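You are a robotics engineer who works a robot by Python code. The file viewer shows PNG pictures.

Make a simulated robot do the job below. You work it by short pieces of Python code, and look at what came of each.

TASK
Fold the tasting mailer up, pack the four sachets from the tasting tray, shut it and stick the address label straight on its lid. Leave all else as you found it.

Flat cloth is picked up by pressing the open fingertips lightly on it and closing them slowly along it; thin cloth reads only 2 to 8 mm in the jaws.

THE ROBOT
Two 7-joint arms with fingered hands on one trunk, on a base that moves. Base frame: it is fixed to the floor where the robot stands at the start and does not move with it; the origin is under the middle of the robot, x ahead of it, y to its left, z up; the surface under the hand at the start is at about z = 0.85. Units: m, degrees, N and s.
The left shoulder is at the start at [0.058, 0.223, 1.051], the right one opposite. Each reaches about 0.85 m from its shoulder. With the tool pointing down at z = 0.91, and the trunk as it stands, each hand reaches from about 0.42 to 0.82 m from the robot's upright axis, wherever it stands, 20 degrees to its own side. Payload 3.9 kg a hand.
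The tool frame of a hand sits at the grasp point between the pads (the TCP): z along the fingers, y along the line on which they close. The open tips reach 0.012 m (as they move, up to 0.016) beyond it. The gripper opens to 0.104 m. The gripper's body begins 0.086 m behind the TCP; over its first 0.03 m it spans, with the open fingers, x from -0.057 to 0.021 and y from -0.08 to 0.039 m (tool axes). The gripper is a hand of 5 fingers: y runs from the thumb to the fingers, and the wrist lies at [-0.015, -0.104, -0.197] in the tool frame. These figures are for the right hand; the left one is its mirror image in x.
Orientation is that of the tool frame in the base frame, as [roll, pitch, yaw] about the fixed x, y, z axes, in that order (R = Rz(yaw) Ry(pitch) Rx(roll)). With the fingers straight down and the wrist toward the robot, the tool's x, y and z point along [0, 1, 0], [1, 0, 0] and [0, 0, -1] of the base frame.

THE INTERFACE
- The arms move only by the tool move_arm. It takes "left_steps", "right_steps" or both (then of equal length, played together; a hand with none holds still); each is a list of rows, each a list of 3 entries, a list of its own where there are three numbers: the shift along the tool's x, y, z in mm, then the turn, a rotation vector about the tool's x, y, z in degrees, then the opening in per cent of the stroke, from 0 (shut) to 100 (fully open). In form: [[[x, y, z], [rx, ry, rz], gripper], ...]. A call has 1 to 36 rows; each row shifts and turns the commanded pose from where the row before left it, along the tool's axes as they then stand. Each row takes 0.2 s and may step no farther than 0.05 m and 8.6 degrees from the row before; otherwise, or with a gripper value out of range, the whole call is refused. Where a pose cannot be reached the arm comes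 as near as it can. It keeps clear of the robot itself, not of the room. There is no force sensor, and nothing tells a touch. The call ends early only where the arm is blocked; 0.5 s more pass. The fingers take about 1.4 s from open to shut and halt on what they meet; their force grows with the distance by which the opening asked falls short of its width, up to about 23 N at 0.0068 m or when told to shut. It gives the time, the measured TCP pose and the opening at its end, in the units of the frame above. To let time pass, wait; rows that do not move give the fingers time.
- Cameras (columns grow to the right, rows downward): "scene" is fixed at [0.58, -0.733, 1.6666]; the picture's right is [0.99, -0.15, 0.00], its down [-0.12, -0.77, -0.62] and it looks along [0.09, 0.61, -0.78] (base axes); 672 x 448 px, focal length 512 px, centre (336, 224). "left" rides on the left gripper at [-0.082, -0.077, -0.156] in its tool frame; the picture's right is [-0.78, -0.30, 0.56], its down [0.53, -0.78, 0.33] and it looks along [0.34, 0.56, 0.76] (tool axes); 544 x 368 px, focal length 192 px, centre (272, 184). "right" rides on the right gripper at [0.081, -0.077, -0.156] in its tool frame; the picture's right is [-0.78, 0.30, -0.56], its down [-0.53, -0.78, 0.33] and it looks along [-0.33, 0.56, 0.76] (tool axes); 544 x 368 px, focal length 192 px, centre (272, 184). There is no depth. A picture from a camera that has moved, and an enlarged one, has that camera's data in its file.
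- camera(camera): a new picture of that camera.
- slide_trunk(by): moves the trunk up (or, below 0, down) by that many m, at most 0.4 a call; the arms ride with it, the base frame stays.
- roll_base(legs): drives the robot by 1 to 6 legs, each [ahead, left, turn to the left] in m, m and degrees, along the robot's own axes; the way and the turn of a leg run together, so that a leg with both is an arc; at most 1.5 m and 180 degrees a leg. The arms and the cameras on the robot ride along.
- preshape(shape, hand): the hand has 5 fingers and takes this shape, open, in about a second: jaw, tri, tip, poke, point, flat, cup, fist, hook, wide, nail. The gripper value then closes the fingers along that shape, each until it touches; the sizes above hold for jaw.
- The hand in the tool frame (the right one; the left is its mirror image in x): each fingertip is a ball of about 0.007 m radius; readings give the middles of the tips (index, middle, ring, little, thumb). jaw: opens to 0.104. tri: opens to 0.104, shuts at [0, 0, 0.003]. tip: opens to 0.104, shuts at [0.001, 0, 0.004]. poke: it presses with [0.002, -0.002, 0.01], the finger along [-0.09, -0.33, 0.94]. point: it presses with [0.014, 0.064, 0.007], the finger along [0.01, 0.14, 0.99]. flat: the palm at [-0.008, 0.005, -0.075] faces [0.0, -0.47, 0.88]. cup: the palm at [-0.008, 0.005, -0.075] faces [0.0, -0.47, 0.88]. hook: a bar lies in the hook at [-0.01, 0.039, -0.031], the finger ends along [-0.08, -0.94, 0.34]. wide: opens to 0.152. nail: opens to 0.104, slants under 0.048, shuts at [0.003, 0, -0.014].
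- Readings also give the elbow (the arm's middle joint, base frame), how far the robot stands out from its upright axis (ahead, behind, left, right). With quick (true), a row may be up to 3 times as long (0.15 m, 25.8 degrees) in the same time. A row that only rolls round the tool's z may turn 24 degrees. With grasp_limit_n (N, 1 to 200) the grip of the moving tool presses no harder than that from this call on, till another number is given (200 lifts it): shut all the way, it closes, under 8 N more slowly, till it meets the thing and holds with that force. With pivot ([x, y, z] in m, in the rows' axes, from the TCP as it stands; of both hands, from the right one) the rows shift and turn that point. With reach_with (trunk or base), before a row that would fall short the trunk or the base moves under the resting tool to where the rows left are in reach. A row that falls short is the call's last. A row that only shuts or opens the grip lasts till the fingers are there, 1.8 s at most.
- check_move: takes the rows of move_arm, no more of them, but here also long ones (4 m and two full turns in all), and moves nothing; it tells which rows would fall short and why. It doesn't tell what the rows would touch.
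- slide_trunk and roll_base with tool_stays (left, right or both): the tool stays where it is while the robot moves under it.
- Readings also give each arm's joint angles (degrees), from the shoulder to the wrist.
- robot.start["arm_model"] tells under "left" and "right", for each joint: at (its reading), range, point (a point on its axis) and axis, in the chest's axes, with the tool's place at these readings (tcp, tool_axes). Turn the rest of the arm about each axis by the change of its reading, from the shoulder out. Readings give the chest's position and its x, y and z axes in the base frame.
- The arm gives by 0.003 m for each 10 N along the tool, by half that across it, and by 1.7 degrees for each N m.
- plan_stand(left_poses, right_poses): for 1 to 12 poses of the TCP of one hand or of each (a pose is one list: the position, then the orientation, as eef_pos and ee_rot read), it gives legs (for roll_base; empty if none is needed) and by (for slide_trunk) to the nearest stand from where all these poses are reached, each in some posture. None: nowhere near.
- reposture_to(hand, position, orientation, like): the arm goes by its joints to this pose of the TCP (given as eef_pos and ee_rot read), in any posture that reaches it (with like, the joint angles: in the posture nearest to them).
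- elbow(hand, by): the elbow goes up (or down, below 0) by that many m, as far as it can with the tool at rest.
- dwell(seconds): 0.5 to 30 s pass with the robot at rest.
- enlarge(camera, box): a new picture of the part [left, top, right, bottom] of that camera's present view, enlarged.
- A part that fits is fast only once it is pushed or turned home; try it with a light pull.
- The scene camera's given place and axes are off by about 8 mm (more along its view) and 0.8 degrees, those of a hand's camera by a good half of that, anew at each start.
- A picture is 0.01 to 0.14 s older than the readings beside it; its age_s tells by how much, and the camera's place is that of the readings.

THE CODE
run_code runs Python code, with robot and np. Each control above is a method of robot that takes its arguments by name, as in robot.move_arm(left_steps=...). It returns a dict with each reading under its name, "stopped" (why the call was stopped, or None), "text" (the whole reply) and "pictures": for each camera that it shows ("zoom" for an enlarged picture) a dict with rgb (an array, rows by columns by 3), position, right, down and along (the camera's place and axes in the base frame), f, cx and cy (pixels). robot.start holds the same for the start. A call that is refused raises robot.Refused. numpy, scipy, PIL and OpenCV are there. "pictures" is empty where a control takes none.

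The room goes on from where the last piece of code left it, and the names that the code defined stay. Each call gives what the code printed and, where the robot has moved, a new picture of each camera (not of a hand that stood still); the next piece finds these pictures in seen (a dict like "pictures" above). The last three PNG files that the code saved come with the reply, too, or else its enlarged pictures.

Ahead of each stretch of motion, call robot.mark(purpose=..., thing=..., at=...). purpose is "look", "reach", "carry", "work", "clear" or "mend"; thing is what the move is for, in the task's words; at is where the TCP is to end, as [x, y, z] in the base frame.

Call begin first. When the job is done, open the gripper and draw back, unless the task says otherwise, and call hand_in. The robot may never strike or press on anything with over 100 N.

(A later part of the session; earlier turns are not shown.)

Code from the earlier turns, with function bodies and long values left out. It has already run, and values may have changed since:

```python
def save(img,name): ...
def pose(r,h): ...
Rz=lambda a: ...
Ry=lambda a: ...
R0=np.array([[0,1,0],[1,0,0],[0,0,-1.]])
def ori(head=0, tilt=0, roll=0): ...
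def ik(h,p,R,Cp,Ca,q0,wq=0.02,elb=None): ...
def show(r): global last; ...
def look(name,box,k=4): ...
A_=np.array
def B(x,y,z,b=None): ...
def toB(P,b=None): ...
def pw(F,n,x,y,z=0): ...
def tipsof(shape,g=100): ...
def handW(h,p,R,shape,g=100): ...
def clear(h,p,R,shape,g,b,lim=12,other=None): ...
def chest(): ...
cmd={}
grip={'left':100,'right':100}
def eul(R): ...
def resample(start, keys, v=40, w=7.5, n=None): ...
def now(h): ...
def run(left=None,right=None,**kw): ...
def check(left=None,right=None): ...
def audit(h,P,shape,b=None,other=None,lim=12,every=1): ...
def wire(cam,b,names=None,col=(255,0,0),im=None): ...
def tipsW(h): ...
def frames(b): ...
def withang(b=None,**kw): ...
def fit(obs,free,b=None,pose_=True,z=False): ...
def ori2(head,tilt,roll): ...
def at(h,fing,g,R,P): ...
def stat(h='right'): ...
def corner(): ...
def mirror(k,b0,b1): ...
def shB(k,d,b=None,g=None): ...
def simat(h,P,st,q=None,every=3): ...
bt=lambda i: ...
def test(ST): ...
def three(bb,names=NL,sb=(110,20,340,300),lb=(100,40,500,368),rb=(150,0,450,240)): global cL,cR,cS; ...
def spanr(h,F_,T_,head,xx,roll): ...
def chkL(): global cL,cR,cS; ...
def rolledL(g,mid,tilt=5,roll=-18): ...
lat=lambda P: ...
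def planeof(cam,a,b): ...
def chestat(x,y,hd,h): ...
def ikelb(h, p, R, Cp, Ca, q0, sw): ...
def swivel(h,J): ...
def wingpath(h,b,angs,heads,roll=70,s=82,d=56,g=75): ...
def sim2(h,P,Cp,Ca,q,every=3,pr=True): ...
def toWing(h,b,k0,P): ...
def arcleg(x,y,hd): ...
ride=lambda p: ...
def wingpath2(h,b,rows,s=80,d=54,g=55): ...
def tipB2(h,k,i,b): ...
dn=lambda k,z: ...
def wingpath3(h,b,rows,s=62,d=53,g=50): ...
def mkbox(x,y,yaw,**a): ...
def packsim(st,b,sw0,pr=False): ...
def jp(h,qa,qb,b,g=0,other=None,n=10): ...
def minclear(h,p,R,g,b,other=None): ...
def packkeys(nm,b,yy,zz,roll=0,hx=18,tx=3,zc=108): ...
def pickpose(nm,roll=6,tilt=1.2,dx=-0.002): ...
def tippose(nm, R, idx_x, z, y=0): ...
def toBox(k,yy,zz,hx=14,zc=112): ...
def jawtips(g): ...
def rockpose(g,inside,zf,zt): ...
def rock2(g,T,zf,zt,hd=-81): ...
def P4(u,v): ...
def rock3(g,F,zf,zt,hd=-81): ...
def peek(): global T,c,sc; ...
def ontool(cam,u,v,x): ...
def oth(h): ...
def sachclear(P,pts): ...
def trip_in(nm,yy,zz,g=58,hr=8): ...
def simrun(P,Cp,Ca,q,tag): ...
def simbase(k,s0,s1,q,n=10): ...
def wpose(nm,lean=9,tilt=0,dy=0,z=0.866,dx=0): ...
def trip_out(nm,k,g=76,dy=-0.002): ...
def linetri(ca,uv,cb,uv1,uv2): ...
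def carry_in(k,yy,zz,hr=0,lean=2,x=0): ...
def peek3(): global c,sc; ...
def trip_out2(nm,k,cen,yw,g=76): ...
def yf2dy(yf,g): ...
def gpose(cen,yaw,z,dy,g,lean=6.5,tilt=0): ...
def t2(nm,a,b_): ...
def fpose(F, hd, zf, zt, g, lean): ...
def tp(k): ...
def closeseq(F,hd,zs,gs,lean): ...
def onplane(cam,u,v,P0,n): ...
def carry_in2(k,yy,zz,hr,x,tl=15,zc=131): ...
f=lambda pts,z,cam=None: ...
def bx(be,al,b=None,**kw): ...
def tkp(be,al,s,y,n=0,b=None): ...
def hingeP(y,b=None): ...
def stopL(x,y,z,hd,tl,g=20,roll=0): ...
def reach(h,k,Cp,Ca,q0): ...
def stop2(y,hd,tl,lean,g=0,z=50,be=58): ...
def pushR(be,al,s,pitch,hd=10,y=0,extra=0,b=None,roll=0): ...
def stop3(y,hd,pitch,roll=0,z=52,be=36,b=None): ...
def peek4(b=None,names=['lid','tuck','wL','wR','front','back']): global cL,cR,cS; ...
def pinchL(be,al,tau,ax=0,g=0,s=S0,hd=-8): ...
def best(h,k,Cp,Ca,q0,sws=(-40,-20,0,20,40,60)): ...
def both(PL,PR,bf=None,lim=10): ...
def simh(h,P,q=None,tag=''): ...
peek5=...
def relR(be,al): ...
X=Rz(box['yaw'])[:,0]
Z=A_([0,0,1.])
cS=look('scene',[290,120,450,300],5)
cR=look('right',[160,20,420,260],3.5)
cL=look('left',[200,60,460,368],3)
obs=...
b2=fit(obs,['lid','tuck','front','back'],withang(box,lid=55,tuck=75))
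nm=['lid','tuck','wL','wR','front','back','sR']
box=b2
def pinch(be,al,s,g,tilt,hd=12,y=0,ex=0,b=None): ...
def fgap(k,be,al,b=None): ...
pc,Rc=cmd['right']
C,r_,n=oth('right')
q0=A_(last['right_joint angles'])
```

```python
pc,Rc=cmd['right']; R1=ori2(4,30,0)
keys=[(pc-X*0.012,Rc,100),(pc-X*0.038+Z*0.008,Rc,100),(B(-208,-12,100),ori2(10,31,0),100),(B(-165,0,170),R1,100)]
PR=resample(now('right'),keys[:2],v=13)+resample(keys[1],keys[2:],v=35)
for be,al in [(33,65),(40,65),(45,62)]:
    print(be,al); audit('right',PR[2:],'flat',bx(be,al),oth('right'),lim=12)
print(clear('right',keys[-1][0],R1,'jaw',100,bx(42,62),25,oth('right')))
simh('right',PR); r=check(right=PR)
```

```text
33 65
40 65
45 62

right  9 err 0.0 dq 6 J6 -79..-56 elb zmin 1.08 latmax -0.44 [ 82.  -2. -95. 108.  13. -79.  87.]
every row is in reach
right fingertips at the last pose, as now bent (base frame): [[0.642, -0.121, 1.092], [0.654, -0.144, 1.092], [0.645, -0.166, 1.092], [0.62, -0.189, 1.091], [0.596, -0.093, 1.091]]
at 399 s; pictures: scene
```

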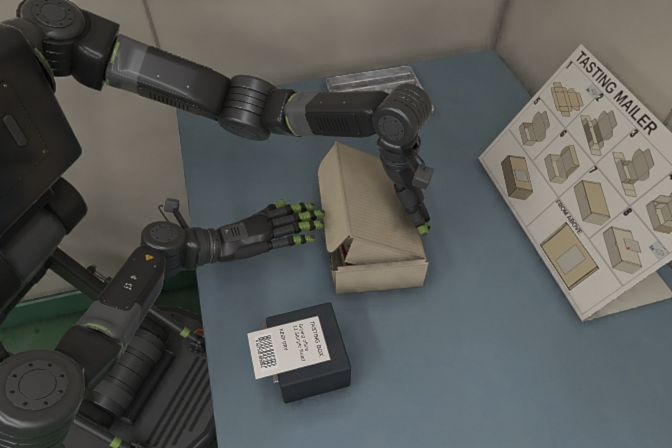

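```python
robot.mark(purpose='mend',thing='mailer lid (sprang open; take thumb-and-finger hold)',at=PR[-1][0].round(3).tolist())
r=run(right=PR)
if not r['stopped']:
    r=robot.preshape(shape='jaw',hand='right'); show(r); grip['right']=100
cS=look('scene',[290,120,450,300],5); save(cS['rgb'],'b.png')
cR=look('right',[140,60,460,368],2.8); save(cR['rgb'],'a.png')
cL=look('left',[200,60,460,368],3); save(cL['rgb'],'c.png')
```

```text
t 401.6 stopped None
left [0.7325, -0.1843, 0.9506] [-143.9, 1.3, 95.2] w 0.0959 flat q [62.8, 18.3, -24.0, 57.2, 32.5, -110.8, 45.1] elb [0.536, 0.0118, 1.0762]
right [0.5739, -0.1326, 1.0225] [150.0, 0.1, 91.2] w 0.0963 flat q [81.4, -1.7, -94.2, 107.8, 12.6, -79.1, 86.1] elb [0.3059, -0.4455, 1.1503]
right err mm [3.5 0.1 0. ] deg [-0.1 -0.   0.1] tips [[12.0, 96.0, -24.9], [-10.9, 102.3, -16.2], [-33.3, 96.9, -24.5], [-55.3, 75.3, -36.1], [41.5, 56.7, -46.9]]
t 402.5 stopped None
left [0.7325, -0.1842, 0.9508] [-143.8, 1.5, 95.2] w 0.0959 flat q [62.8, 18.3, -23.8, 57.1, 32.6, -110.8, 45.1] elb [0.536, 0.0118, 1.0762]
right [0.5741, -0.1327, 1.0222] [149.9, 0.0, 91.4] w 0.0978 jaw q [81.3, -1.6, -94.3, 107.8, 12.4, -79.0, 86.2] elb [0.3059, -0.4455, 1.1503]
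at 403 s; pictures: scene, right, b.png, a.png, c.png
```

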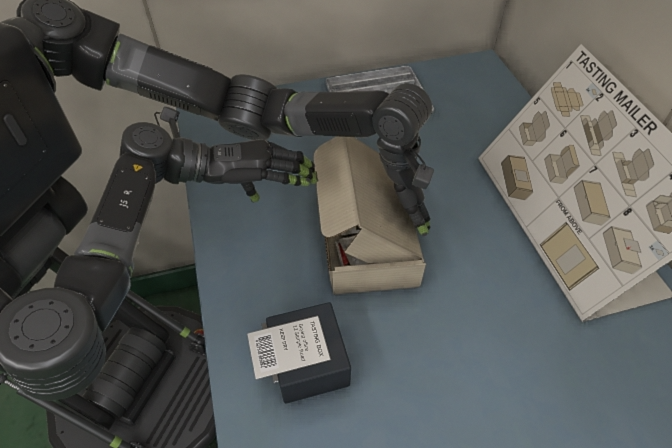

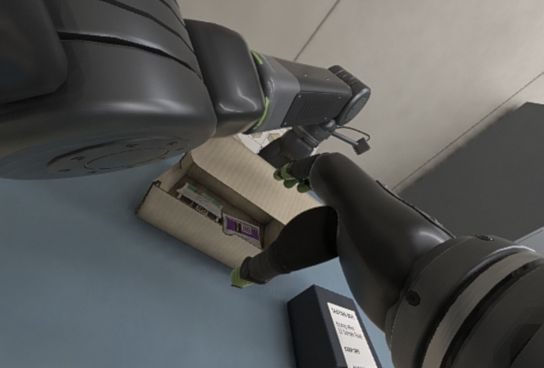

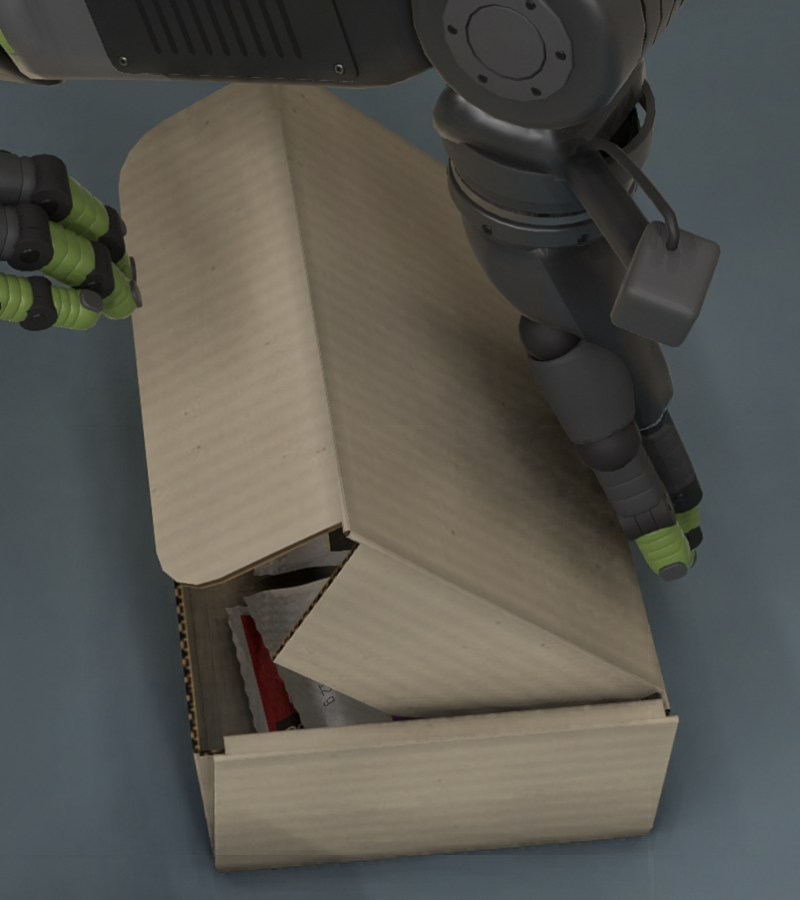

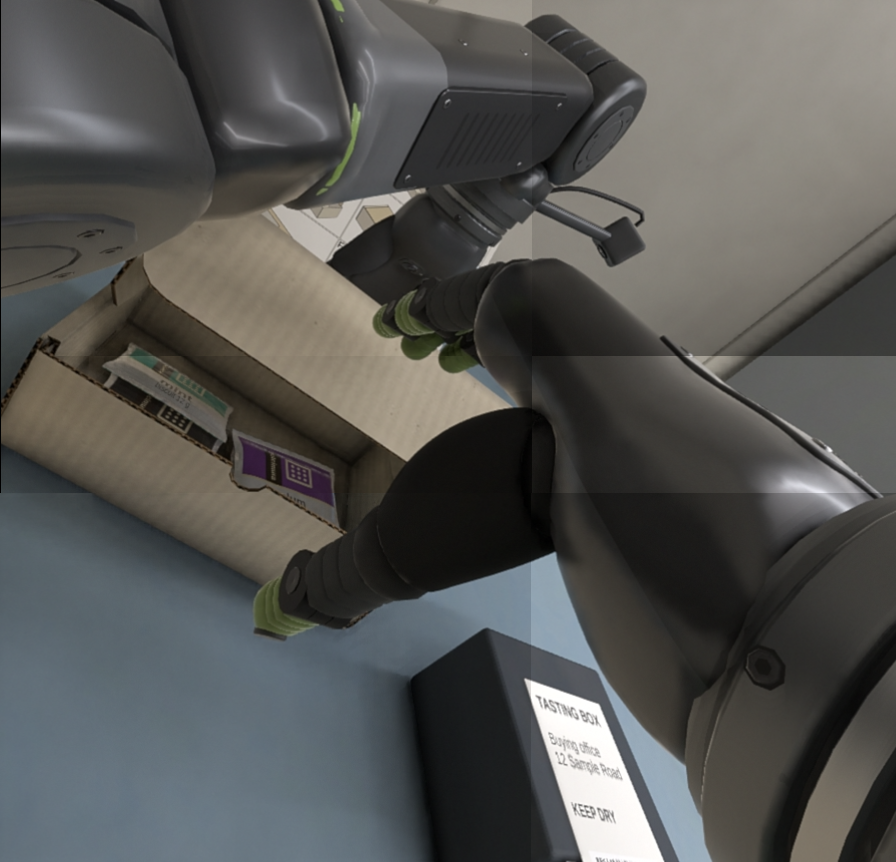

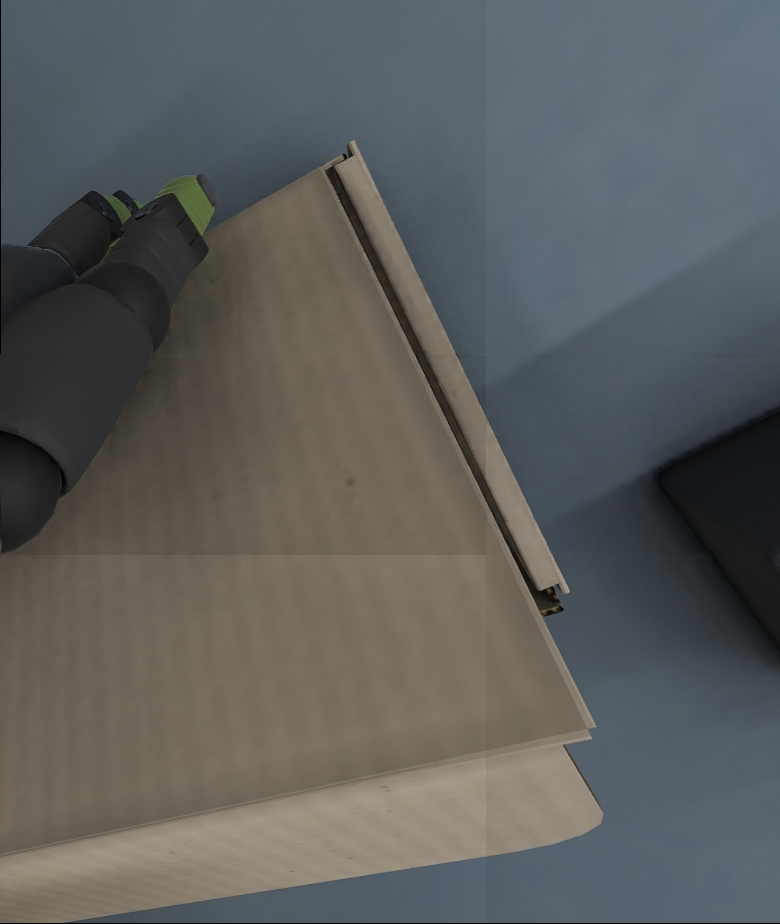

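```python
obs=[(cS,'lid',(310.5,-113),(347,532)),(cS,'sR',(-80.5,-122.5),(218,871)),(cS,'sR',(-80.5,-200),(215,756)),(cS,'sR',(80.5,-200),(678,716)),(cS,'sR',(80.5,-122.5),(652,833)),
(cS,'front',(-155.5,-121.3),(196,753)),(cS,'lid',(157,-113),(663,695)),(cS,'tuck',(360,-109),(200,583)),(cS,'tuck',(378,-90),(160,565)),(cS,'tuck',(378,90),(120,178)),(cS,'front',(-155.5,121.3),(166,262)),
(cR,'front',(-155.5,121.3),(41,340)),
(cL,'lid',(310.5,-113),(594,728)),(cL,'lid',(157,-113),(324,168)),(cL,'front',(-155.5,-121.3),(562,610)),(cL,'sR',(-80.5,-200),(568,592)),(cL,'sR',(80.5,-200),(353,141)),(cL,'tuck',(360,-109),(602,815))]
obs=[o for o in obs if o[3]!=(166,262)]
b3=fit(obs,['lid','tuck','front','back'],withang(box,lid=45,tuck=65))
print('beta',180-b3['a']['back']-b3['a']['lid'])
save(wire(cS,b3,nm),'b.png'); save(wire(cR,b3,nm),'a.png')
print(clear('left',*pose(last,'left'),'flat',100,b3,12)); print(toB(b3['c']))
q,e,J=ik('left',*pose(last,'left'),*chest(),A_(last['left_joint angles'])); print(J.round(3))
print(best('left',pose(last,'left'),*chest(),q))
```

```text
c [ 0.7321 -0.1414  0.8525] yaw -3.7 {'front': 85.1, 'back': 92.7, 'lid': 45.6, 'wR': 90.0, 'eBR': 90.7, 'sR': 90.0, 'eFR': 90.0, 'tR': 80.0, 'iR': 101.0, 'eBL': 92.0, 'eFL': 88.0, 'sL': 90.0, 'tL': 80.0, 'iL': 101.0, 'wL': 89.0, 'tuck': 70.9} tip None res [ -3.  11.  -2.  -4.  -1.  -6.   2.  -2.  -1.  -0.   2.   3.  -0.   5.  11.   6.  -1.  -3.   5.   2.  -0.   8.  -3.   2.   3.   0.   1.  -1. -10.
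   7.  -7.   0.   7.   3.]
beta 41.65530922726032
back:ring2 0(157,2) | lid:litT -4(164,24)
[-3.077  -0.5076  0.    ]
[[ 0.208  0.016  1.206]
 [ 0.243  0.076  1.205]
 [ 0.329  0.061  1.161]
 [ 0.536  0.014  1.072]
 [ 0.616 -0.039  1.093]
 [ 0.763 -0.161  1.171]
 [ 0.764 -0.162  1.116]]
[(np.float64(0.0), -40, [68.0, 26.0, -44.0, 57.0, 53.0, -104.0, 53.0], np.float64(0.573)), (np.float64(0.0), -20, [77.0, 31.0, -66.0, 57.0, 71.0, -95.0, 58.0], np.float64(0.573)), (np.float64(0.0), 0, [88.0, 33.0, -90.0, 57.0, 88.0, -85.0, 60.0], np.float64(0.573)), (np.float64(0.0), 20, [98.0, 31.0, -113.0, 57.0, 106.0, -76.0, 58.0], np.float64(0.573)), (np.float64(0.0), 40, [107.0, 26.0, -135.0, 57.0, 125.0, -67.0, 54.0], np.float64(0.573)), (np.float64(10.3), 60, [110.0, 22.0, -145.0, 57.0, 135.0, -63.0, 51.0], np.float64(0.573))]
at 403 s; pictures: b.png, a.png
```

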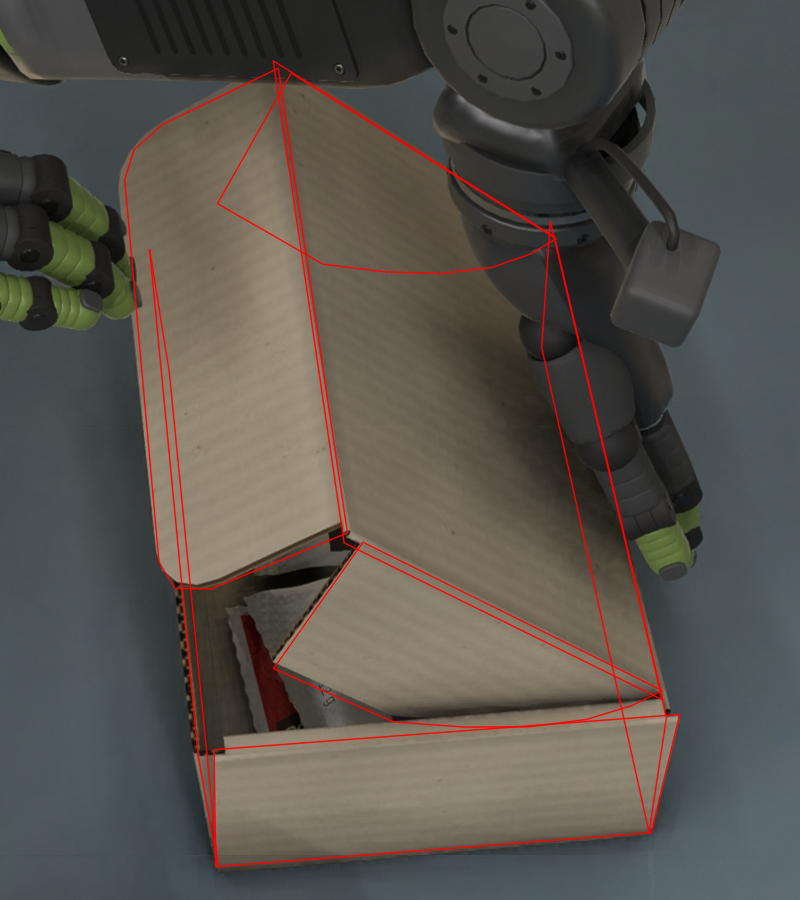

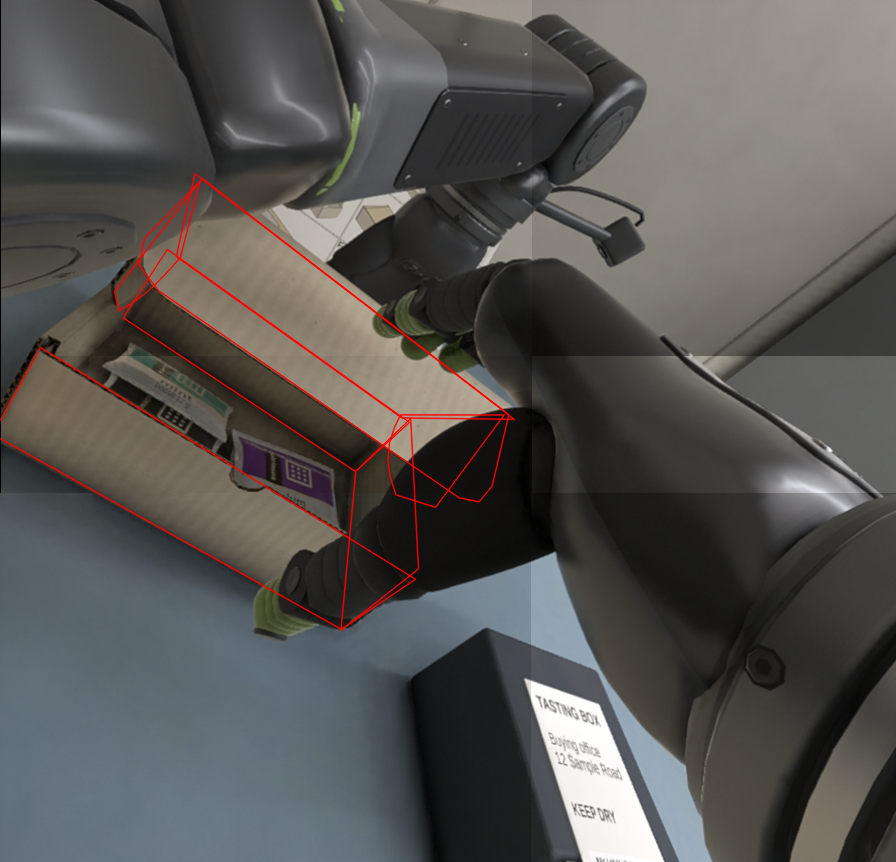

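```python
box=b3
def armS(J):
    o=[]
    for a,b_,ra,rb in [(J[2],J[3],.06,.058),(J[3],J[4],.058,.05),(J[4],J[5],.045,.045)]:
        for s in np.linspace(0,1,12): o.append((*(a+(b_-a)*s),ra+(rb-ra)*s))
    o=A_(o); return o[:,:3],o[:,3]
def armgap(k,J,shape='jaw',h='right'):
    C,r_,n=handW(h,k[0],k[1],shape,k[2]); C2,r2=armS(J); D=np.linalg.norm(C[:,None]-C2[None],axis=-1)-r_[:,None]-r2[None]; i,j=np.unravel_index(D.argmin(),D.shape); return n[i],int(j),round(D[i,j]*1000)
qL=A_(last['left_joint angles']); pL,RL=pose(last,'left')
print('now',armgap((*pose(last,'right'),100),J))
for sw in (-57,-40,-25,-10,5):
    q,e,J_,d=ikelb('left',pL,RL,*chest(),qL,sw); print('sw',sw,J_[3].round(3),'lat %.2f'%lat(J_[3]),q.round())
    for hd,y in [(4,0),(4,-30),(12,-30)]:
        print('   ',hd,y,[armgap(pinch(be,al,44,50,tl,hd,y),J_) for be,al,tl in [(42,71,25),(32,101,30),(21,101,35)]])
```

```text
now ('cam', 5, 4)
sw -57 [0.539 0.021 1.076] lat 0.00 [  63.   20.  -27.   57.   36. -110.   47.]
    4 0 [('idx1', 29, -13), ('cam', 14, -14), ('cam', 11, -2)]
    4 -30 [('idx1', 30, 11), ('cam', 16, 12), ('cam', 13, 24)]
    12 -30 [('idx1', 30, 9), ('cam', 16, 34), ('cam', 14, 47)]
sw -40 [0.553 0.047 1.102] lat 0.03 [  68.   26.  -44.   57.   53. -104.   53.]
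    4 0 [('idx1', 30, 1), ('cam', 15, 14), ('cam', 10, 34)]
    4 -30 [('idx1', 31, 22), ('cam', 17, 40), ('cam', 14, 60)]
    12 -30 [('idx1', 31, 21), ('idx1', 30, 52), ('idx1', 29, 79)]
sw -25 [0.562 0.063 1.131] lat 0.04 [ 75.  30. -61.  57.  66. -97.  57.]
    4 0 [('idx1', 30, 12), ('cam', 15, 38), ('cam', 10, 64)]
    4 -30 [('idx1', 31, 31), ('cam', 17, 63), ('cam', 15, 88)]
    12 -30 [('idx1', 31, 29), ('idx1', 31, 63), ('idx1', 30, 92)]
sw -10 [0.568 0.072 1.164] lat 0.05 [ 82.  33. -78.  57.  80. -90.  59.]
    4 0 [('idx1', 31, 22), ('idx1', 30, 61), ('cam', 9, 90)]
    4 -30 [('idx1', 32, 37), ('idx1', 32, 72), ('idx1', 31, 102)]
    12 -30 [('idx1', 32, 36), ('idx1', 32, 72), ('idx1', 31, 103)]
sw 5 [0.571 0.072 1.199] lat 0.05 [ 90.  33. -96.  57.  93. -83.  60.]
    4 0 [('idx1', 31, 30), ('idx1', 31, 70), ('idx1', 31, 102)]
    4 -30 [('idx1', 32, 42), ('idx1', 32, 78), ('idx1', 32, 109)]
    12 -30 [('mid1', 34, 41), ('idx1', 32, 78), ('mid1', 34, 109)]
at 403 s; pictures: none, as the robot has not moved
```

```python
bP=withang(box); bP['c']=A_([0.7365,-0.1402,0.8525]); bP['yaw']=-2.6
def mixb(t):
    b=withang(box); b['c']=box['c']*(1-t)+bP['c']*t; b['yaw']=box['yaw']*(1-t)+bP['yaw']*t; return b
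G=54; YP=-15
S=[(41.7,70,24,-22,0),(41.7,70,24,-8,0),(41.7,70,24,0,0),(40,76,25,0.5,.5),(38,82,26,1,.8),(36,88,27,1.5,1),(34.3,93,28,2,1),(32.6,98,29,2,1),(31,101,29,2,1),(29.5,101.5,29,2,1)]
K=[pinch(be,al,44,G,tl,4,YP,ex,mixb(t)) for be,al,tl,ex,t in S]
q,e,JL,d=ikelb('left',pL,RL,*chest(),qL,-12)
for k,(be,al,tl,ex,t) in zip(K,S): print(be,al,toB(k[0]).round(),fgap(k,be,al,mixb(t))[:2],clear('right',k[0],k[1],'jaw',G,bx(be,al,mixb(t)),3,oth('right')),armgap(k,JL))
PR=resample(now('right'),[K[0]],v=30)+K[1:]
audit('right',PR[:5],'jaw',box,oth('right'),lim=10)
simh('right',PR)
```

```text
41.7 70 [-61. -13. 198.] (array([19.2, 21. , 23.8, 30.5]), array([-16., -14., -16., -30.])) HANDS mid1-wrist 8 ('idx1', 31, 20)
41.7 70 [-54. -13. 186.] (array([14.4, 16.2, 19. , 25.7]), array([ -3.,  -1.,  -3., -17.])) HANDS mid1-wrist 2 ('idx1', 31, 24)
41.7 70 [-50. -13. 179.] (array([11.7, 13.5, 16.2, 22.9]), array([  5.,   7.,   4., -10.])) tuck:thT 0(355,-15) | HANDS mid1-wrist 1 ('idx1', 31, 26)
40 76 [-49. -13. 170.] (array([ 8.9, 10.7, 13.5, 20.3]), array([10., 12., 10., -4.])) tuck:thT -0(355,-15) | HANDS mid1-wrist 4 ('idx1', 31, 32)
38 82 [-48. -13. 160.] (array([ 6.6,  8.3, 11.1, 18.2]), array([16., 18., 16.,  2.])) tuck:thT -1(355,-15) | HANDS mid1-wrist 9 ('idx1', 31, 40)
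36 88 [-46. -12. 151.] (array([ 4.7,  6.4,  9.2, 16.5]), array([22., 24., 22.,  8.])) tuck:thT -1(355,-15) | HANDS mid1-wrist 14 ('idx1', 31, 47)
34.3 93 [-45. -12. 144.] (array([ 3.7,  5.4,  8.2, 15.7]), array([27., 29., 27., 13.])) tuck:thT -2(355,-15) | HANDS mid1-wrist 18 ('idx1', 31, 53)
32.6 98 [-44. -12. 137.] (array([ 3.1,  4.7,  7.5, 15.1]), array([31., 34., 32., 18.])) tuck:thT -2(355,-15) | HANDS ring2-th1 21 ('idx1', 31, 59)
31 101 [-43. -12. 132.] (array([ 2.2,  3.7,  6.6, 14.6]), array([35., 37., 36., 22.])) lid:idxT 2(275,-4) | tuck:thT -2(355,-15) | HANDS ring1-th1 21 ('idx1', 31, 63)
29.5 101.5 [-44. -12. 128.] (array([ 1.3,  2.7,  5.7, 14. ]), array([37., 39., 38., 25.])) lid:idxT 1(273,-4) | tuck:thT -2(355,-15) | HANDS ring1-th1 21 ('idx1', 31, 67)
2 HANDS mid1-wrist 33
3 HANDS mid1-wrist 8
4 tuck:thT 9(354,-15) | HANDS mid1-wrist 2
right  13 err 0.0 dq 7 J6 -79..-57 elb zmin 1.13 latmax -0.40 [ 78.  -8. -94.  78.  13. -57.  79.]
at 403 s; pictures: none, as the robot has not moved
```

```python
S=[(41.7,70,32,-22,0),(41.7,70,32,-8,0),(41.7,70,32,0,0),(40,76,31.5,0.5,.5),(38,82,31,1,.8),(36,88,30.5,1.5,1),(34.3,93,30,2,1),(32.6,98,29.5,2,1),(31,101,29,2,1),(29.5,101.5,28.5,2,1)]
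K=[pinch(be,al,44,G,tl,4,YP,ex,mixb(t)) for be,al,tl,ex,t in S]
for k,(be,al,tl,ex,t) in zip(K[:4],S): print(be,al,clear('right',k[0],k[1],'jaw',G,bx(be,al,mixb(t)),3,oth('right')),armgap(k,JL))
robot.mark(purpose='mend',thing='left elbow up, to make room for the right hand at the lid',at=pL.round(3).tolist())
r=robot.elbow(hand='left',by=0.08); show(r)
q,e,JL=ik('left',*pose(last,'left'),*chest(),A_(last['left_joint angles']))
print([armgap(k,JL) for k in K])
PR=resample(now('right'),[K[0]],v=30)+K[1:]
r=check(right=PR)
if 'every row' in r['text'] and min(armgap(k,JL)[2] for k in K)>12:
    robot.mark(purpose='work',thing='mailer lid (thumb pushes the tuck in, fingers on the lid)',at=PR[-1][0].round(3).tolist())
    r=run(right=PR,grasp_limit_n=200); stat('right'); peek5(bx(29.5,101.5,bP))
```

```text
41.7 70 HANDS mid1-wrist 17 ('mid1', 33, 22)
41.7 70 HANDS mid1-wrist 12 ('mid1', 33, 28)
41.7 70 tuck:thT -0(355,-15) | HANDS mid1-wrist 9 ('idx1', 31, 32)
40 76 tuck:thT -0(355,-15) | HANDS mid1-wrist 9 ('idx1', 31, 37)
t 404.3 stopped None
left [0.7323, -0.1844, 0.9509] [-143.8, 1.5, 95.3] w 0.0959 flat q [78.8, 31.9, -70.0, 57.3, 73.9, -93.7, 58.2] elb [0.5617, 0.0661, 1.1507]
right [0.574, -0.1329, 1.0222] [149.9, 0.0, 91.4] w 0.1041 jaw q [81.4, -1.6, -94.1, 107.9, 12.6, -79.1, 86.1] elb [0.3088, -0.4506, 1.1489]
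[('mid1', 33, 21), ('idx1', 31, 26), ('idx1', 31, 29), ('idx1', 31, 34), ('idx1', 31, 40), ('idx1', 31, 46), ('idx1', 31, 51), ('idx1', 31, 56), ('idx1', 31, 60), ('cam', 18, 62)]
every row is in reach
right fingertips at the last pose, as now bent (base frame): [[0.743, -0.145, 1.006], [0.744, -0.162, 1.005], [0.743, -0.179, 1.009], [0.732, -0.194, 1.024], [0.638, -0.154, 0.949]]
t 407.6 stopped None
left [0.7328, -0.1844, 0.9513] [-143.8, 1.4, 95.1] w 0.0959 flat q [79.0, 31.9, -69.9, 57.3, 73.8, -93.8, 58.1] elb [0.5625, 0.066, 1.151]
right [0.6895, -0.1508, 0.9784] [151.7, -0.2, 91.6] w 0.0575 jaw q [76.4, -7.9, -91.3, 77.8, 13.6, -56.8, 76.0] elb [0.3187, -0.4114, 1.1207]
right err mm [ 1.6  0.2 -1.6] deg [0.2 0.2 0.2] tips [[5.6, 35.1, 3.2], [-11.2, 35.0, 4.4], [-27.7, 36.2, -0.1], [-43.3, 38.4, -12.9], [-1.4, -36.5, 2.9]]
t 407.6 err [ 1.5  0.3 -1.6] other [-0.7  1.1 -0.8] w 0.0575 tips y [ -3.6 -20.3 -36.8 -52.8 -16.3] z [139.7 138.6 143.1 155.3 106. ] tool y [ 35.1  35.   36.2  38.4 -36.5]
at 408 s; pictures: scene, right, b.png, a.png, c.png
```

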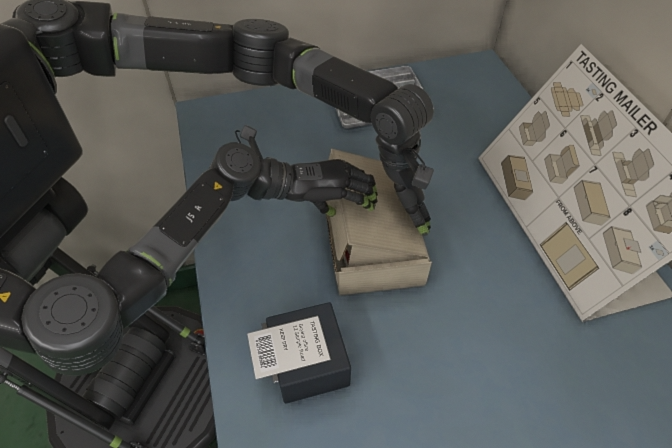

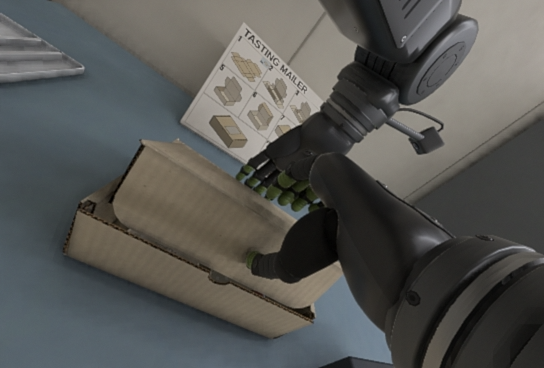

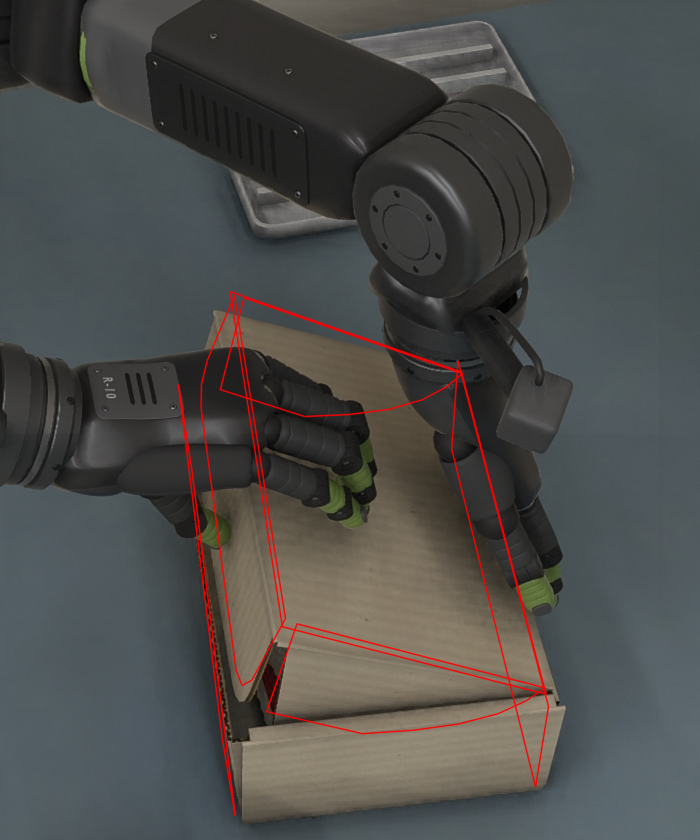

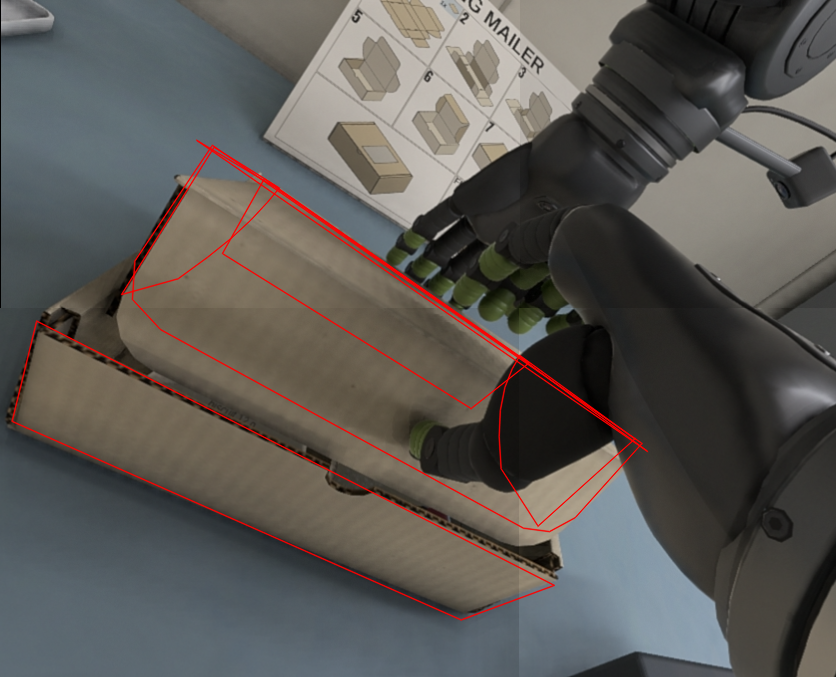

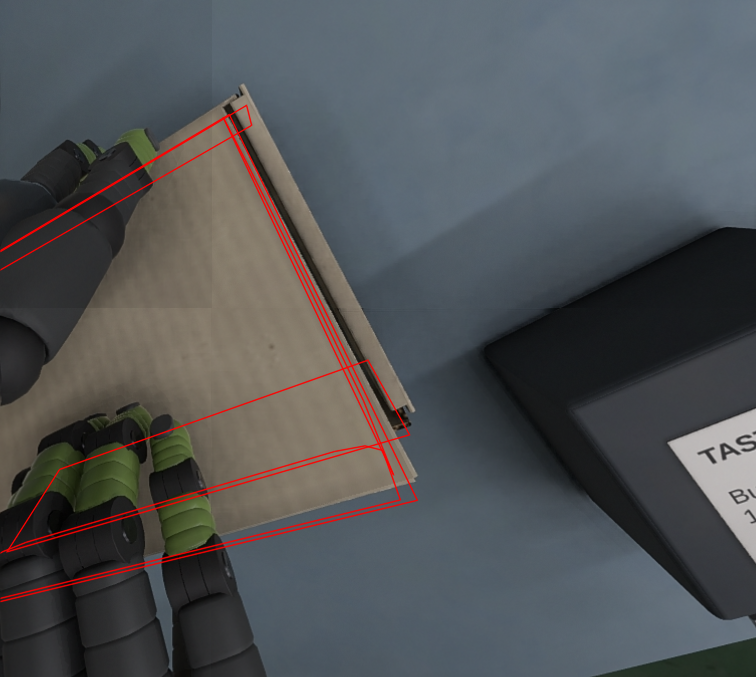

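```python
cS=look('scene',[290,120,450,300],5); save(cS['rgb'],'b.png')
cR=look('right',[55,120,355,350],3.2); save(cR['rgb'],'a.png')
cL=look('left',[240,80,420,320],3.5); save(cL['rgb'],'c.png')
```

```text
at 408 s; pictures: b.png, a.png, c.png
```

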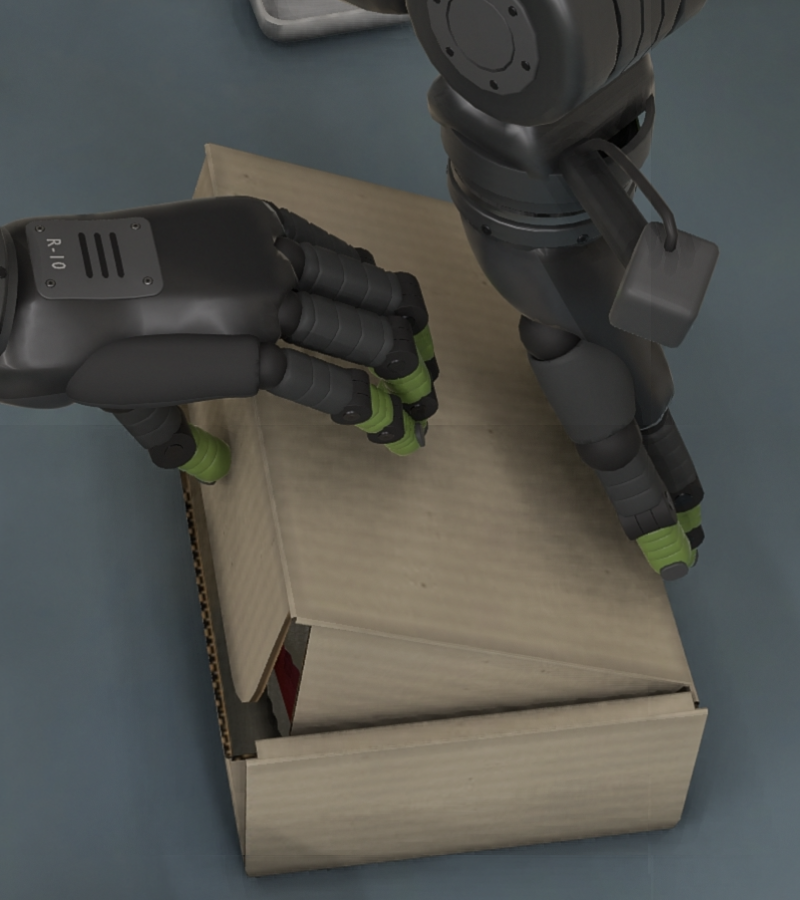

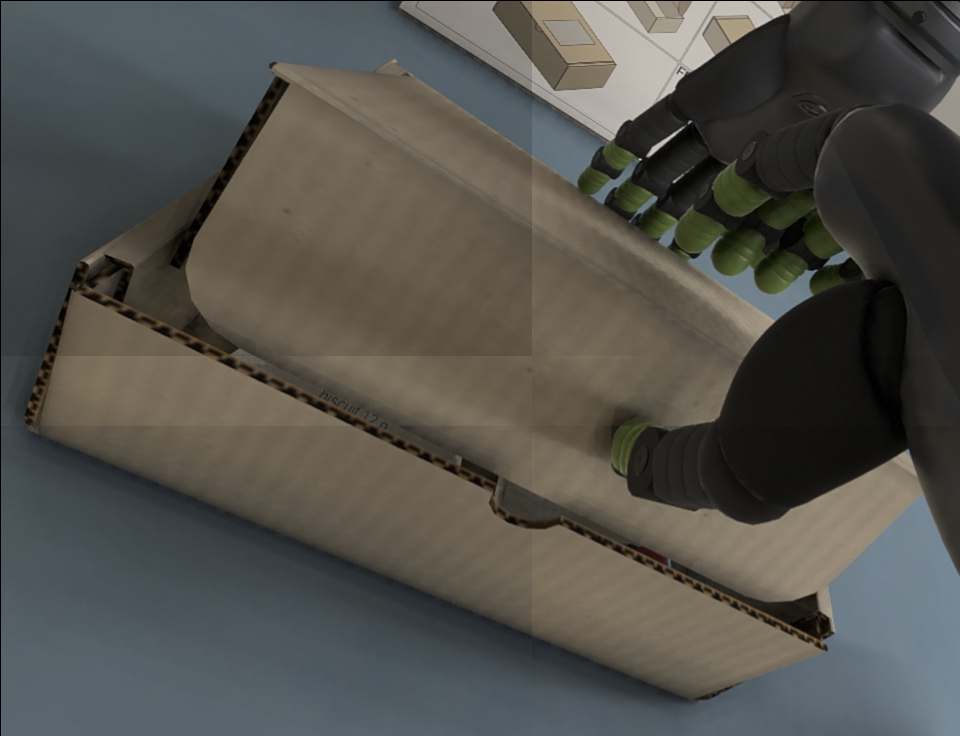

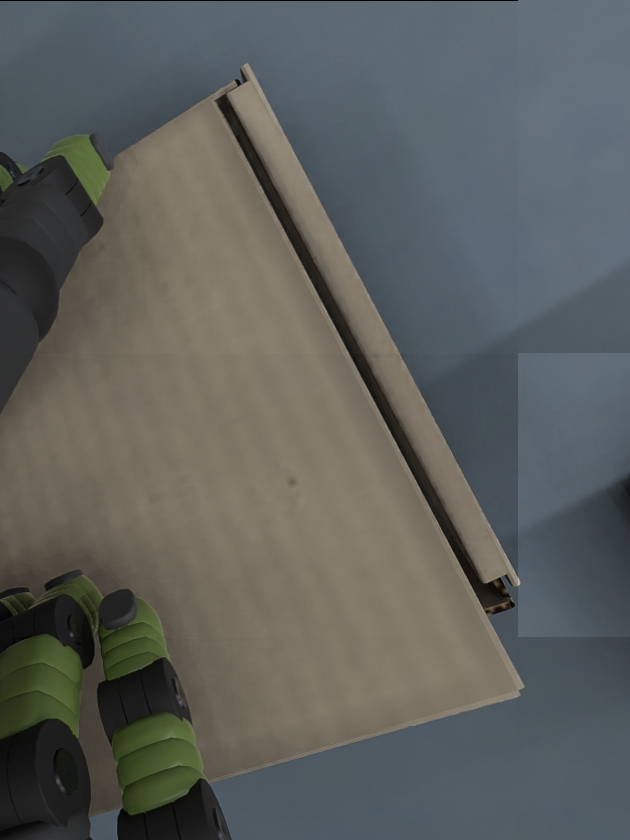

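```python
obs=[(cS,'lid',(310.5,113),(208,146)),(cS,'lid',(310.5,-113),(295,620)),(cS,'sR',(-80.5,-122.5),(249,875)),(cS,'sR',(-80.5,-200),(247,761)),(cS,'sR',(80.5,-200),(707,709)),(cS,'sR',(80.5,-122.5),(680,826)),
(cS,'front',(-155.5,-121.3),(229,757)),(cS,'lid',(157,-113),(690,689)),(cS,'tuck',(373,-103),(246,700)),
(cR,'lid',(310.5,113),(275,67)),(cR,'front',(-155.5,121.3),(78,286)),(cR,'front',(-81,121.3),(31,428)),(cR,'front',(-155.5,-121.3),(826,648)),(cR,'front',(-81,-121.3),(698,698)),(cR,'tuck',(378,90),(212,328)),(cR,'tuck',(378,-90),(768,601)),
(cL,'lid',(310.5,-113),(522,690)),(cL,'lid',(157,-113),(217,103)),(cL,'front',(-155.5,-121.3),(513,605)),(cL,'sR',(-80.5,-200),(518,584)),(cL,'sR',(80.5,-200),(247,65))]
b4=fit(obs,['lid','tuck','front','back'],withang(bP,lid=62,tuck=100))
be4=180-b4['a']['back']-b4['a']['lid']; print('beta',be4)
save(wire(cS,b4,nm),'b.png'); save(wire(cR,b4,nm),'a.png')
F=frames(b4); T=tipsW('right')
print('thumb in tuck',((T[4]-F['tuck'][1])@F['tuck'][0]*1000).round(1)); print('fingers in lid',((T[:4]-F['lid'][1])@F['lid'][0]*1000).round(1))
print('tip',toB(pw(F,'tuck',378,0,-1.3),b4).round(1),'wall',toB(pw(F,'front',-155.5,0,1.3),b4).round(1),'thumb',toB(T[4],b4).round(1))
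print(clear('left',*pose(last,'left'),'flat',100,b4,12))
```

```text
c [ 0.7378 -0.1413  0.8525] yaw -1.2 {'front': 85.3, 'back': 93.1, 'lid': 61.9, 'wR': 90.0, 'eBR': 90.7, 'sR': 90.0, 'eFR': 90.0, 'tR': 80.0, 'iR': 101.0, 'eBL': 92.0, 'eFL': 88.0, 'sL': 90.0, 'tL': 80.0, 'iL': 101.0, 'wL': 89.0, 'tuck': 96.6} tip None res [  3.  -2.   3.   2.  -3.  -4.  -0.  -7.   1.  -6.  -2.  -5.   2.   4.  -0.   0.  -7.   5.   1.  -3.   0.  -0.   8.   2.   1.   0.  -5.   2.  15.
   9.  -5.   1.   2.   2.  -0.  -1.   3.  -0.  -7.  10. -12.   4.]
beta 25.01524597749549
thumb in tuck [347.5 -13.4  -5.1]
fingers in lid [[268.7  -3.4 -19.8]
 [267.  -20.1 -19.3]
 [269.1 -36.7 -23.2]
 [277.3 -52.5 -32.9]]
tip [-84.7  -0.   75.9] wall [-85.8  -0.   73.1] thumb [-78.7 -13.4 106. ]
back:idx2 -6(157,-45) | lid:idx2 -5(153,-45)
at 408 s; pictures: b.png, a.png
```

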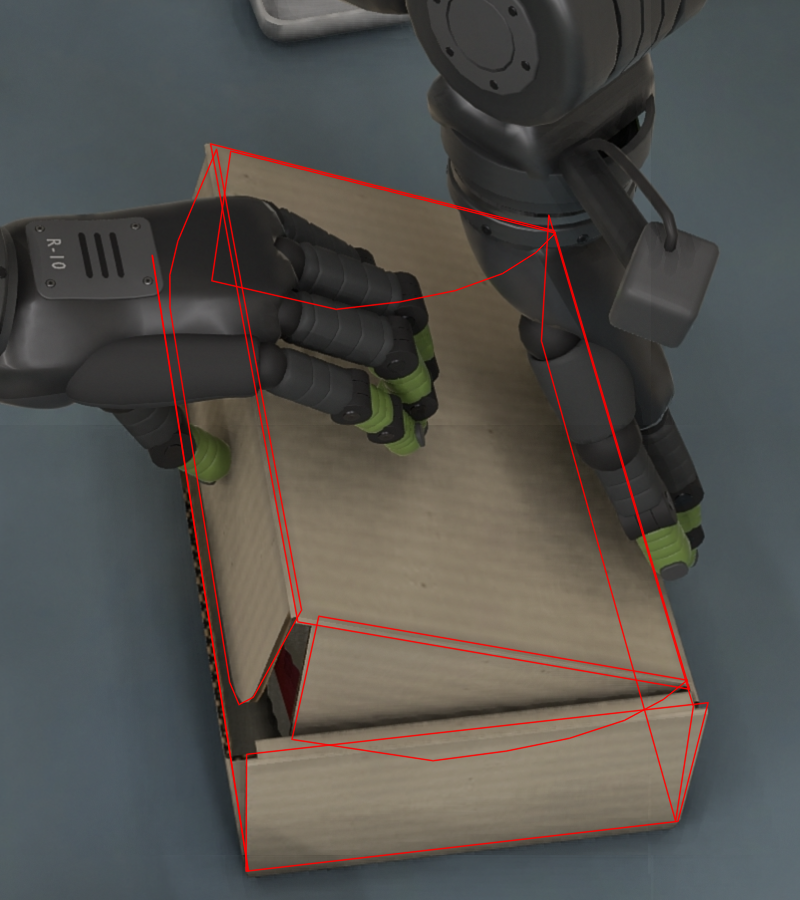

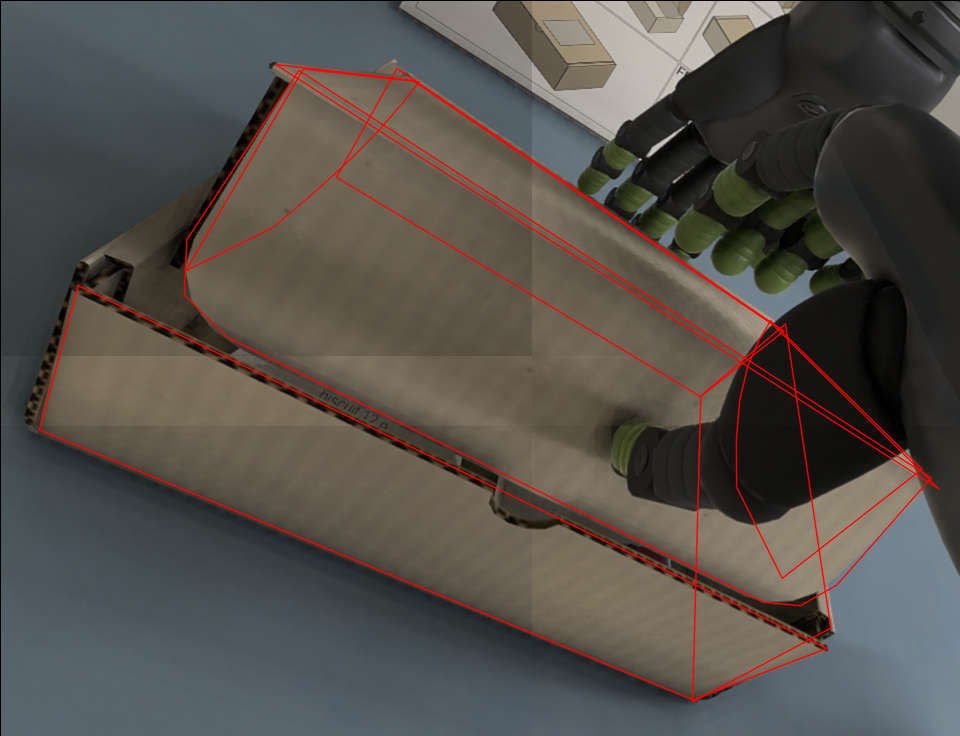

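```python
box=b4; F0=frames(box); pc,Rc=cmd['right']
Tt=pc+Rc@tipsof('jaw',G)[4]/1000; qt=(Tt-F0['tuck'][1])@F0['tuck'][0]*1000; dz=(pose(last,'right')[0]-pc); print(qt.round(1),dz)
def thumbpose(be,al,tl):
    R=Rz(-2.6+4)@Ry(-tl)@R0; return (at('right',4,G,R,pw(frames(bx(be,al)),'tuck',*qt)),R,G)
S=[(25,99.5,28),(24.6,102,27),(23,102,26),(21.3,101.5,25),(19.5,100.5,24.5),(17.7,99,24)]
K=[thumbpose(*s) for s in S]
for k,s in zip(K,S):
    km=(k[0]+dz,k[1],k[2]); F=frames(bx(*s[:2]))
    print(s,toB(k[0]).round(1),'th',toB(km[0]+k[1]@tipsof('jaw',G)[4]/1000).round(1),'tip',toB(pw(F,'tuck',378,0,-1.3)).round(1),fgap(km,*s[:2])[:2],clear('right',km[0],k[1],'jaw',G,bx(*s[:2]),5,oth('right')))
# release and press: middle fingertip rides the lid
Fe=frames(bx(17.7,99)); qf=((K[-1][0]+K[-1][1]@tipsof('jaw',G)[1]/1000)-Fe['lid'][1])@Fe['lid'][0]*1000; print(qf)
def fingerpose(be,tl,g,ex=0):
    R=Rz(-2.6+4)@Ry(-tl)@R0; return (at('right',1,g,R,pw(frames(bx(be,95)),'lid',qf[0],qf[1],qf[2]+ex)),R,g)
S2=[(16.5,21,60,95),(15,17.5,68,94),(13,14,78,93),(10,12,86,92),(7,11,86,91),(4,10,86,90),(1,9,86,89),(-1.5,8,86,89)]
for be,tl,g,al in S2:
    k=fingerpose(be,tl,g); km=(k[0]+dz,k[1],g)
    print(be,tl,g,toB(k[0]).round(1),'th',toB(km[0]+k[1]@tipsof('jaw',g)[4]/1000).round(1),fgap(km,be,al)[:2],clear('right',km[0],k[1],'jaw',g,bx(be,al),8,oth('right')),armgap(k,JL))
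```

```text
[343.  -12.1  -6.2] [ 0.0016  0.0002 -0.0016]
(25, 99.5, 28) [-48.  -10.8 126.4] th [-75.3 -11.9 108.2] tip [-81.5  -0.   74.8] (array([ 8.5,  9.5, 12.5, 21.9]), array([42., 44., 42., 30.])) tuck:thT -5(344,-12) | HANDS ring1-th1 18
(24.6, 102, 27) [-46.6 -10.7 124.2] th [-74.2 -11.9 106.6] tip [-78.7  -0.   72.9] (array([ 7.4,  8.5, 11.5, 21.2]), array([45., 47., 45., 33.])) tuck:thT -5(344,-12) | HANDS ring1-th1 16
(23, 102, 26) [-47.2 -10.7 119.4] th [-75.1 -11.9 102.3] tip [-78.6  -0.   68.6] (array([ 5.4,  6.4,  9.5, 19.7]), array([47., 49., 47., 36.])) tuck:thT -5(344,-12) | HANDS ring1-th1 18
(21.3, 101.5, 25) [-48.  -10.7 114.4] th [-76.2 -11.9  97.8] tip [-78.9  -0.   64.1] (array([ 3.2,  4.1,  7.3, 18.1]), array([49., 51., 49., 38.])) lid:idxT 3(262,-3) | tuck:thT -5(344,-12) | HANDS ring1-th1 20
(19.5, 100.5, 24.5) [-49.2 -10.7 109.5] th [-77.4 -11.9  93.1] tip [-79.6   0.   59.4] (array([ 1.2,  2. ,  5.3, 16.6]), array([50., 52., 51., 40.])) lid:idxT 1(260,-3) | tuck:thT -5(344,-12) | HANDS ring1-th1 23
(17.7, 99, 24) [-50.4 -10.7 104.6] th [-78.8 -11.9  88.5] tip [-80.8   0.   54.7] (array([-0.8, -0.1,  3.2, 15. ]), array([51., 53., 52., 41.])) lid:idxT -1(259,-3) | tuck:thT -5(344,-12) | HANDS ring1-th1 27
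[259.3801 -19.9691  -9.7436]
16.5 21 60 [-54.8 -10.8 103.2] th [-87.2 -12.2  87.3] (array([-0.6, -0.1,  3.4, 16. ]), array([51., 53., 52., 42.])) front:thT 6(-170,-12) | lid:idxT -1(260,-3) | tuck:thT 1(344,-12) | HANDS ring1-th1 28 ('cam', 18, 59)
15 17.5 68 [-60.5 -11.  101.6] th [-98.1 -12.6  86.3] (array([-0.3, -0.2,  3.6, 17.3]), array([51., 53., 52., 43.])) lid:idxT -0(259,-3) | HANDS ring1-th1 31 ('cam', 19, 54)
13 14 78 [-67.6 -11.2  99.5] th [-111.4  -13.1   85. ] (array([ 0. , -0.2,  3.7, 18.7]), array([51., 53., 53., 44.])) lid:midT -0(257,-20) | HANDS ring1-th1 35 ('cam', 19, 51)
10 12 86 [-73.7 -11.4  95.1] th [-122.5  -13.5   81.1] (array([ 0.2, -0.3,  3.7, 19.8]), array([51., 53., 53., 45.])) lid:midT -0(257,-20) ('cam', 19, 51)
7 11 86 [-75.1 -11.4  90.8] th [-124.1  -13.5   77.6] (array([ 0.2, -0.4,  3.6, 20.2]), array([51., 53., 53., 46.])) lid:midT -0(257,-20) ('cam', 19, 51)
4 10 86 [-76.2 -11.4  86.4] th [-125.4  -13.5   74.1] (array([ 0.2, -0.5,  3.5, 20.6]), array([51., 53., 53., 48.])) lid:midT -0(257,-20) ('cam', 19, 52)
1 9 86 [-77.  -11.4  81.9] th [-126.4  -13.5   70.6] (array([ 0.2, -0.6,  3.4, 20.8]), array([51., 53., 54., 49.])) lid:midT -1(258,-20) ('cam', 19, 52)
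-1.5 8 86 [-77.5 -11.4  78.4] th [-127.   -13.6   67.9] (array([ 0.2, -0.7,  3.3, 21. ]), array([51., 53., 54., 50.])) lid:midT -1(258,-20) ('cam', 19, 52)
at 408 s; pictures: none, as the robot has not moved
```

```python
PR=K
r=check(right=PR)
if 'every row' in r['text']:
    robot.mark(purpose='work',thing='mailer lid (tuck in behind the front wall)',at=PR[-1][0].round(3).tolist())
    r=run(right=PR); stat('right')
    bb=bx(17.7,99)
    cS=look('scene',[290,120,450,300],5); save(wire(cS,bb,['lid','front']),'b.png')
    cR=look('right',[55,90,375,350],3); save(wire(cR,bb,['lid','front']),'a.png')
```

```text
every row is in reach
right fingertips at the last pose, as now bent (base frame): [[0.722, -0.145, 0.968], [0.723, -0.162, 0.968], [0.723, -0.179, 0.972], [0.72, -0.194, 0.984], [0.657, -0.154, 0.939]]
t 409.3 stopped None
left [0.7345, -0.1839, 0.9521] [-144.1, 1.4, 95.1] w 0.0959 flat q [78.9, 31.9, -70.0, 57.3, 73.6, -93.7, 58.0] elb [0.5648, 0.0665, 1.1526]
right [0.6893, -0.1525, 0.9574] [156.1, 0.0, 91.6] w 0.0572 jaw q [76.1, -9.2, -92.4, 74.1, 18.4, -55.5, 73.5] elb [0.3191, -0.4041, 1.1214]
right err mm [ 2.2 -1.6  0.3] deg [-0.   0.1  0.2] tips [[5.6, 35.1, 3.2], [-11.2, 35.0, 4.4], [-27.7, 36.2, -0.1], [-43.3, 38.4, -12.9], [-0.2, -35.6, 2.3]]
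t 409.3 err [ 2.2 -1.5  0.3] other [ 1.1  1.6 -0. ] w 0.0572 tips y [ -5.  -21.7 -38.3 -54.  -14. ] z [116.2 115.1 119.7 132.3  88.4] tool y [ 35.1  35.   36.2  38.4 -35.6]
at 409 s; pictures: scene, right, b.png, a.png
```

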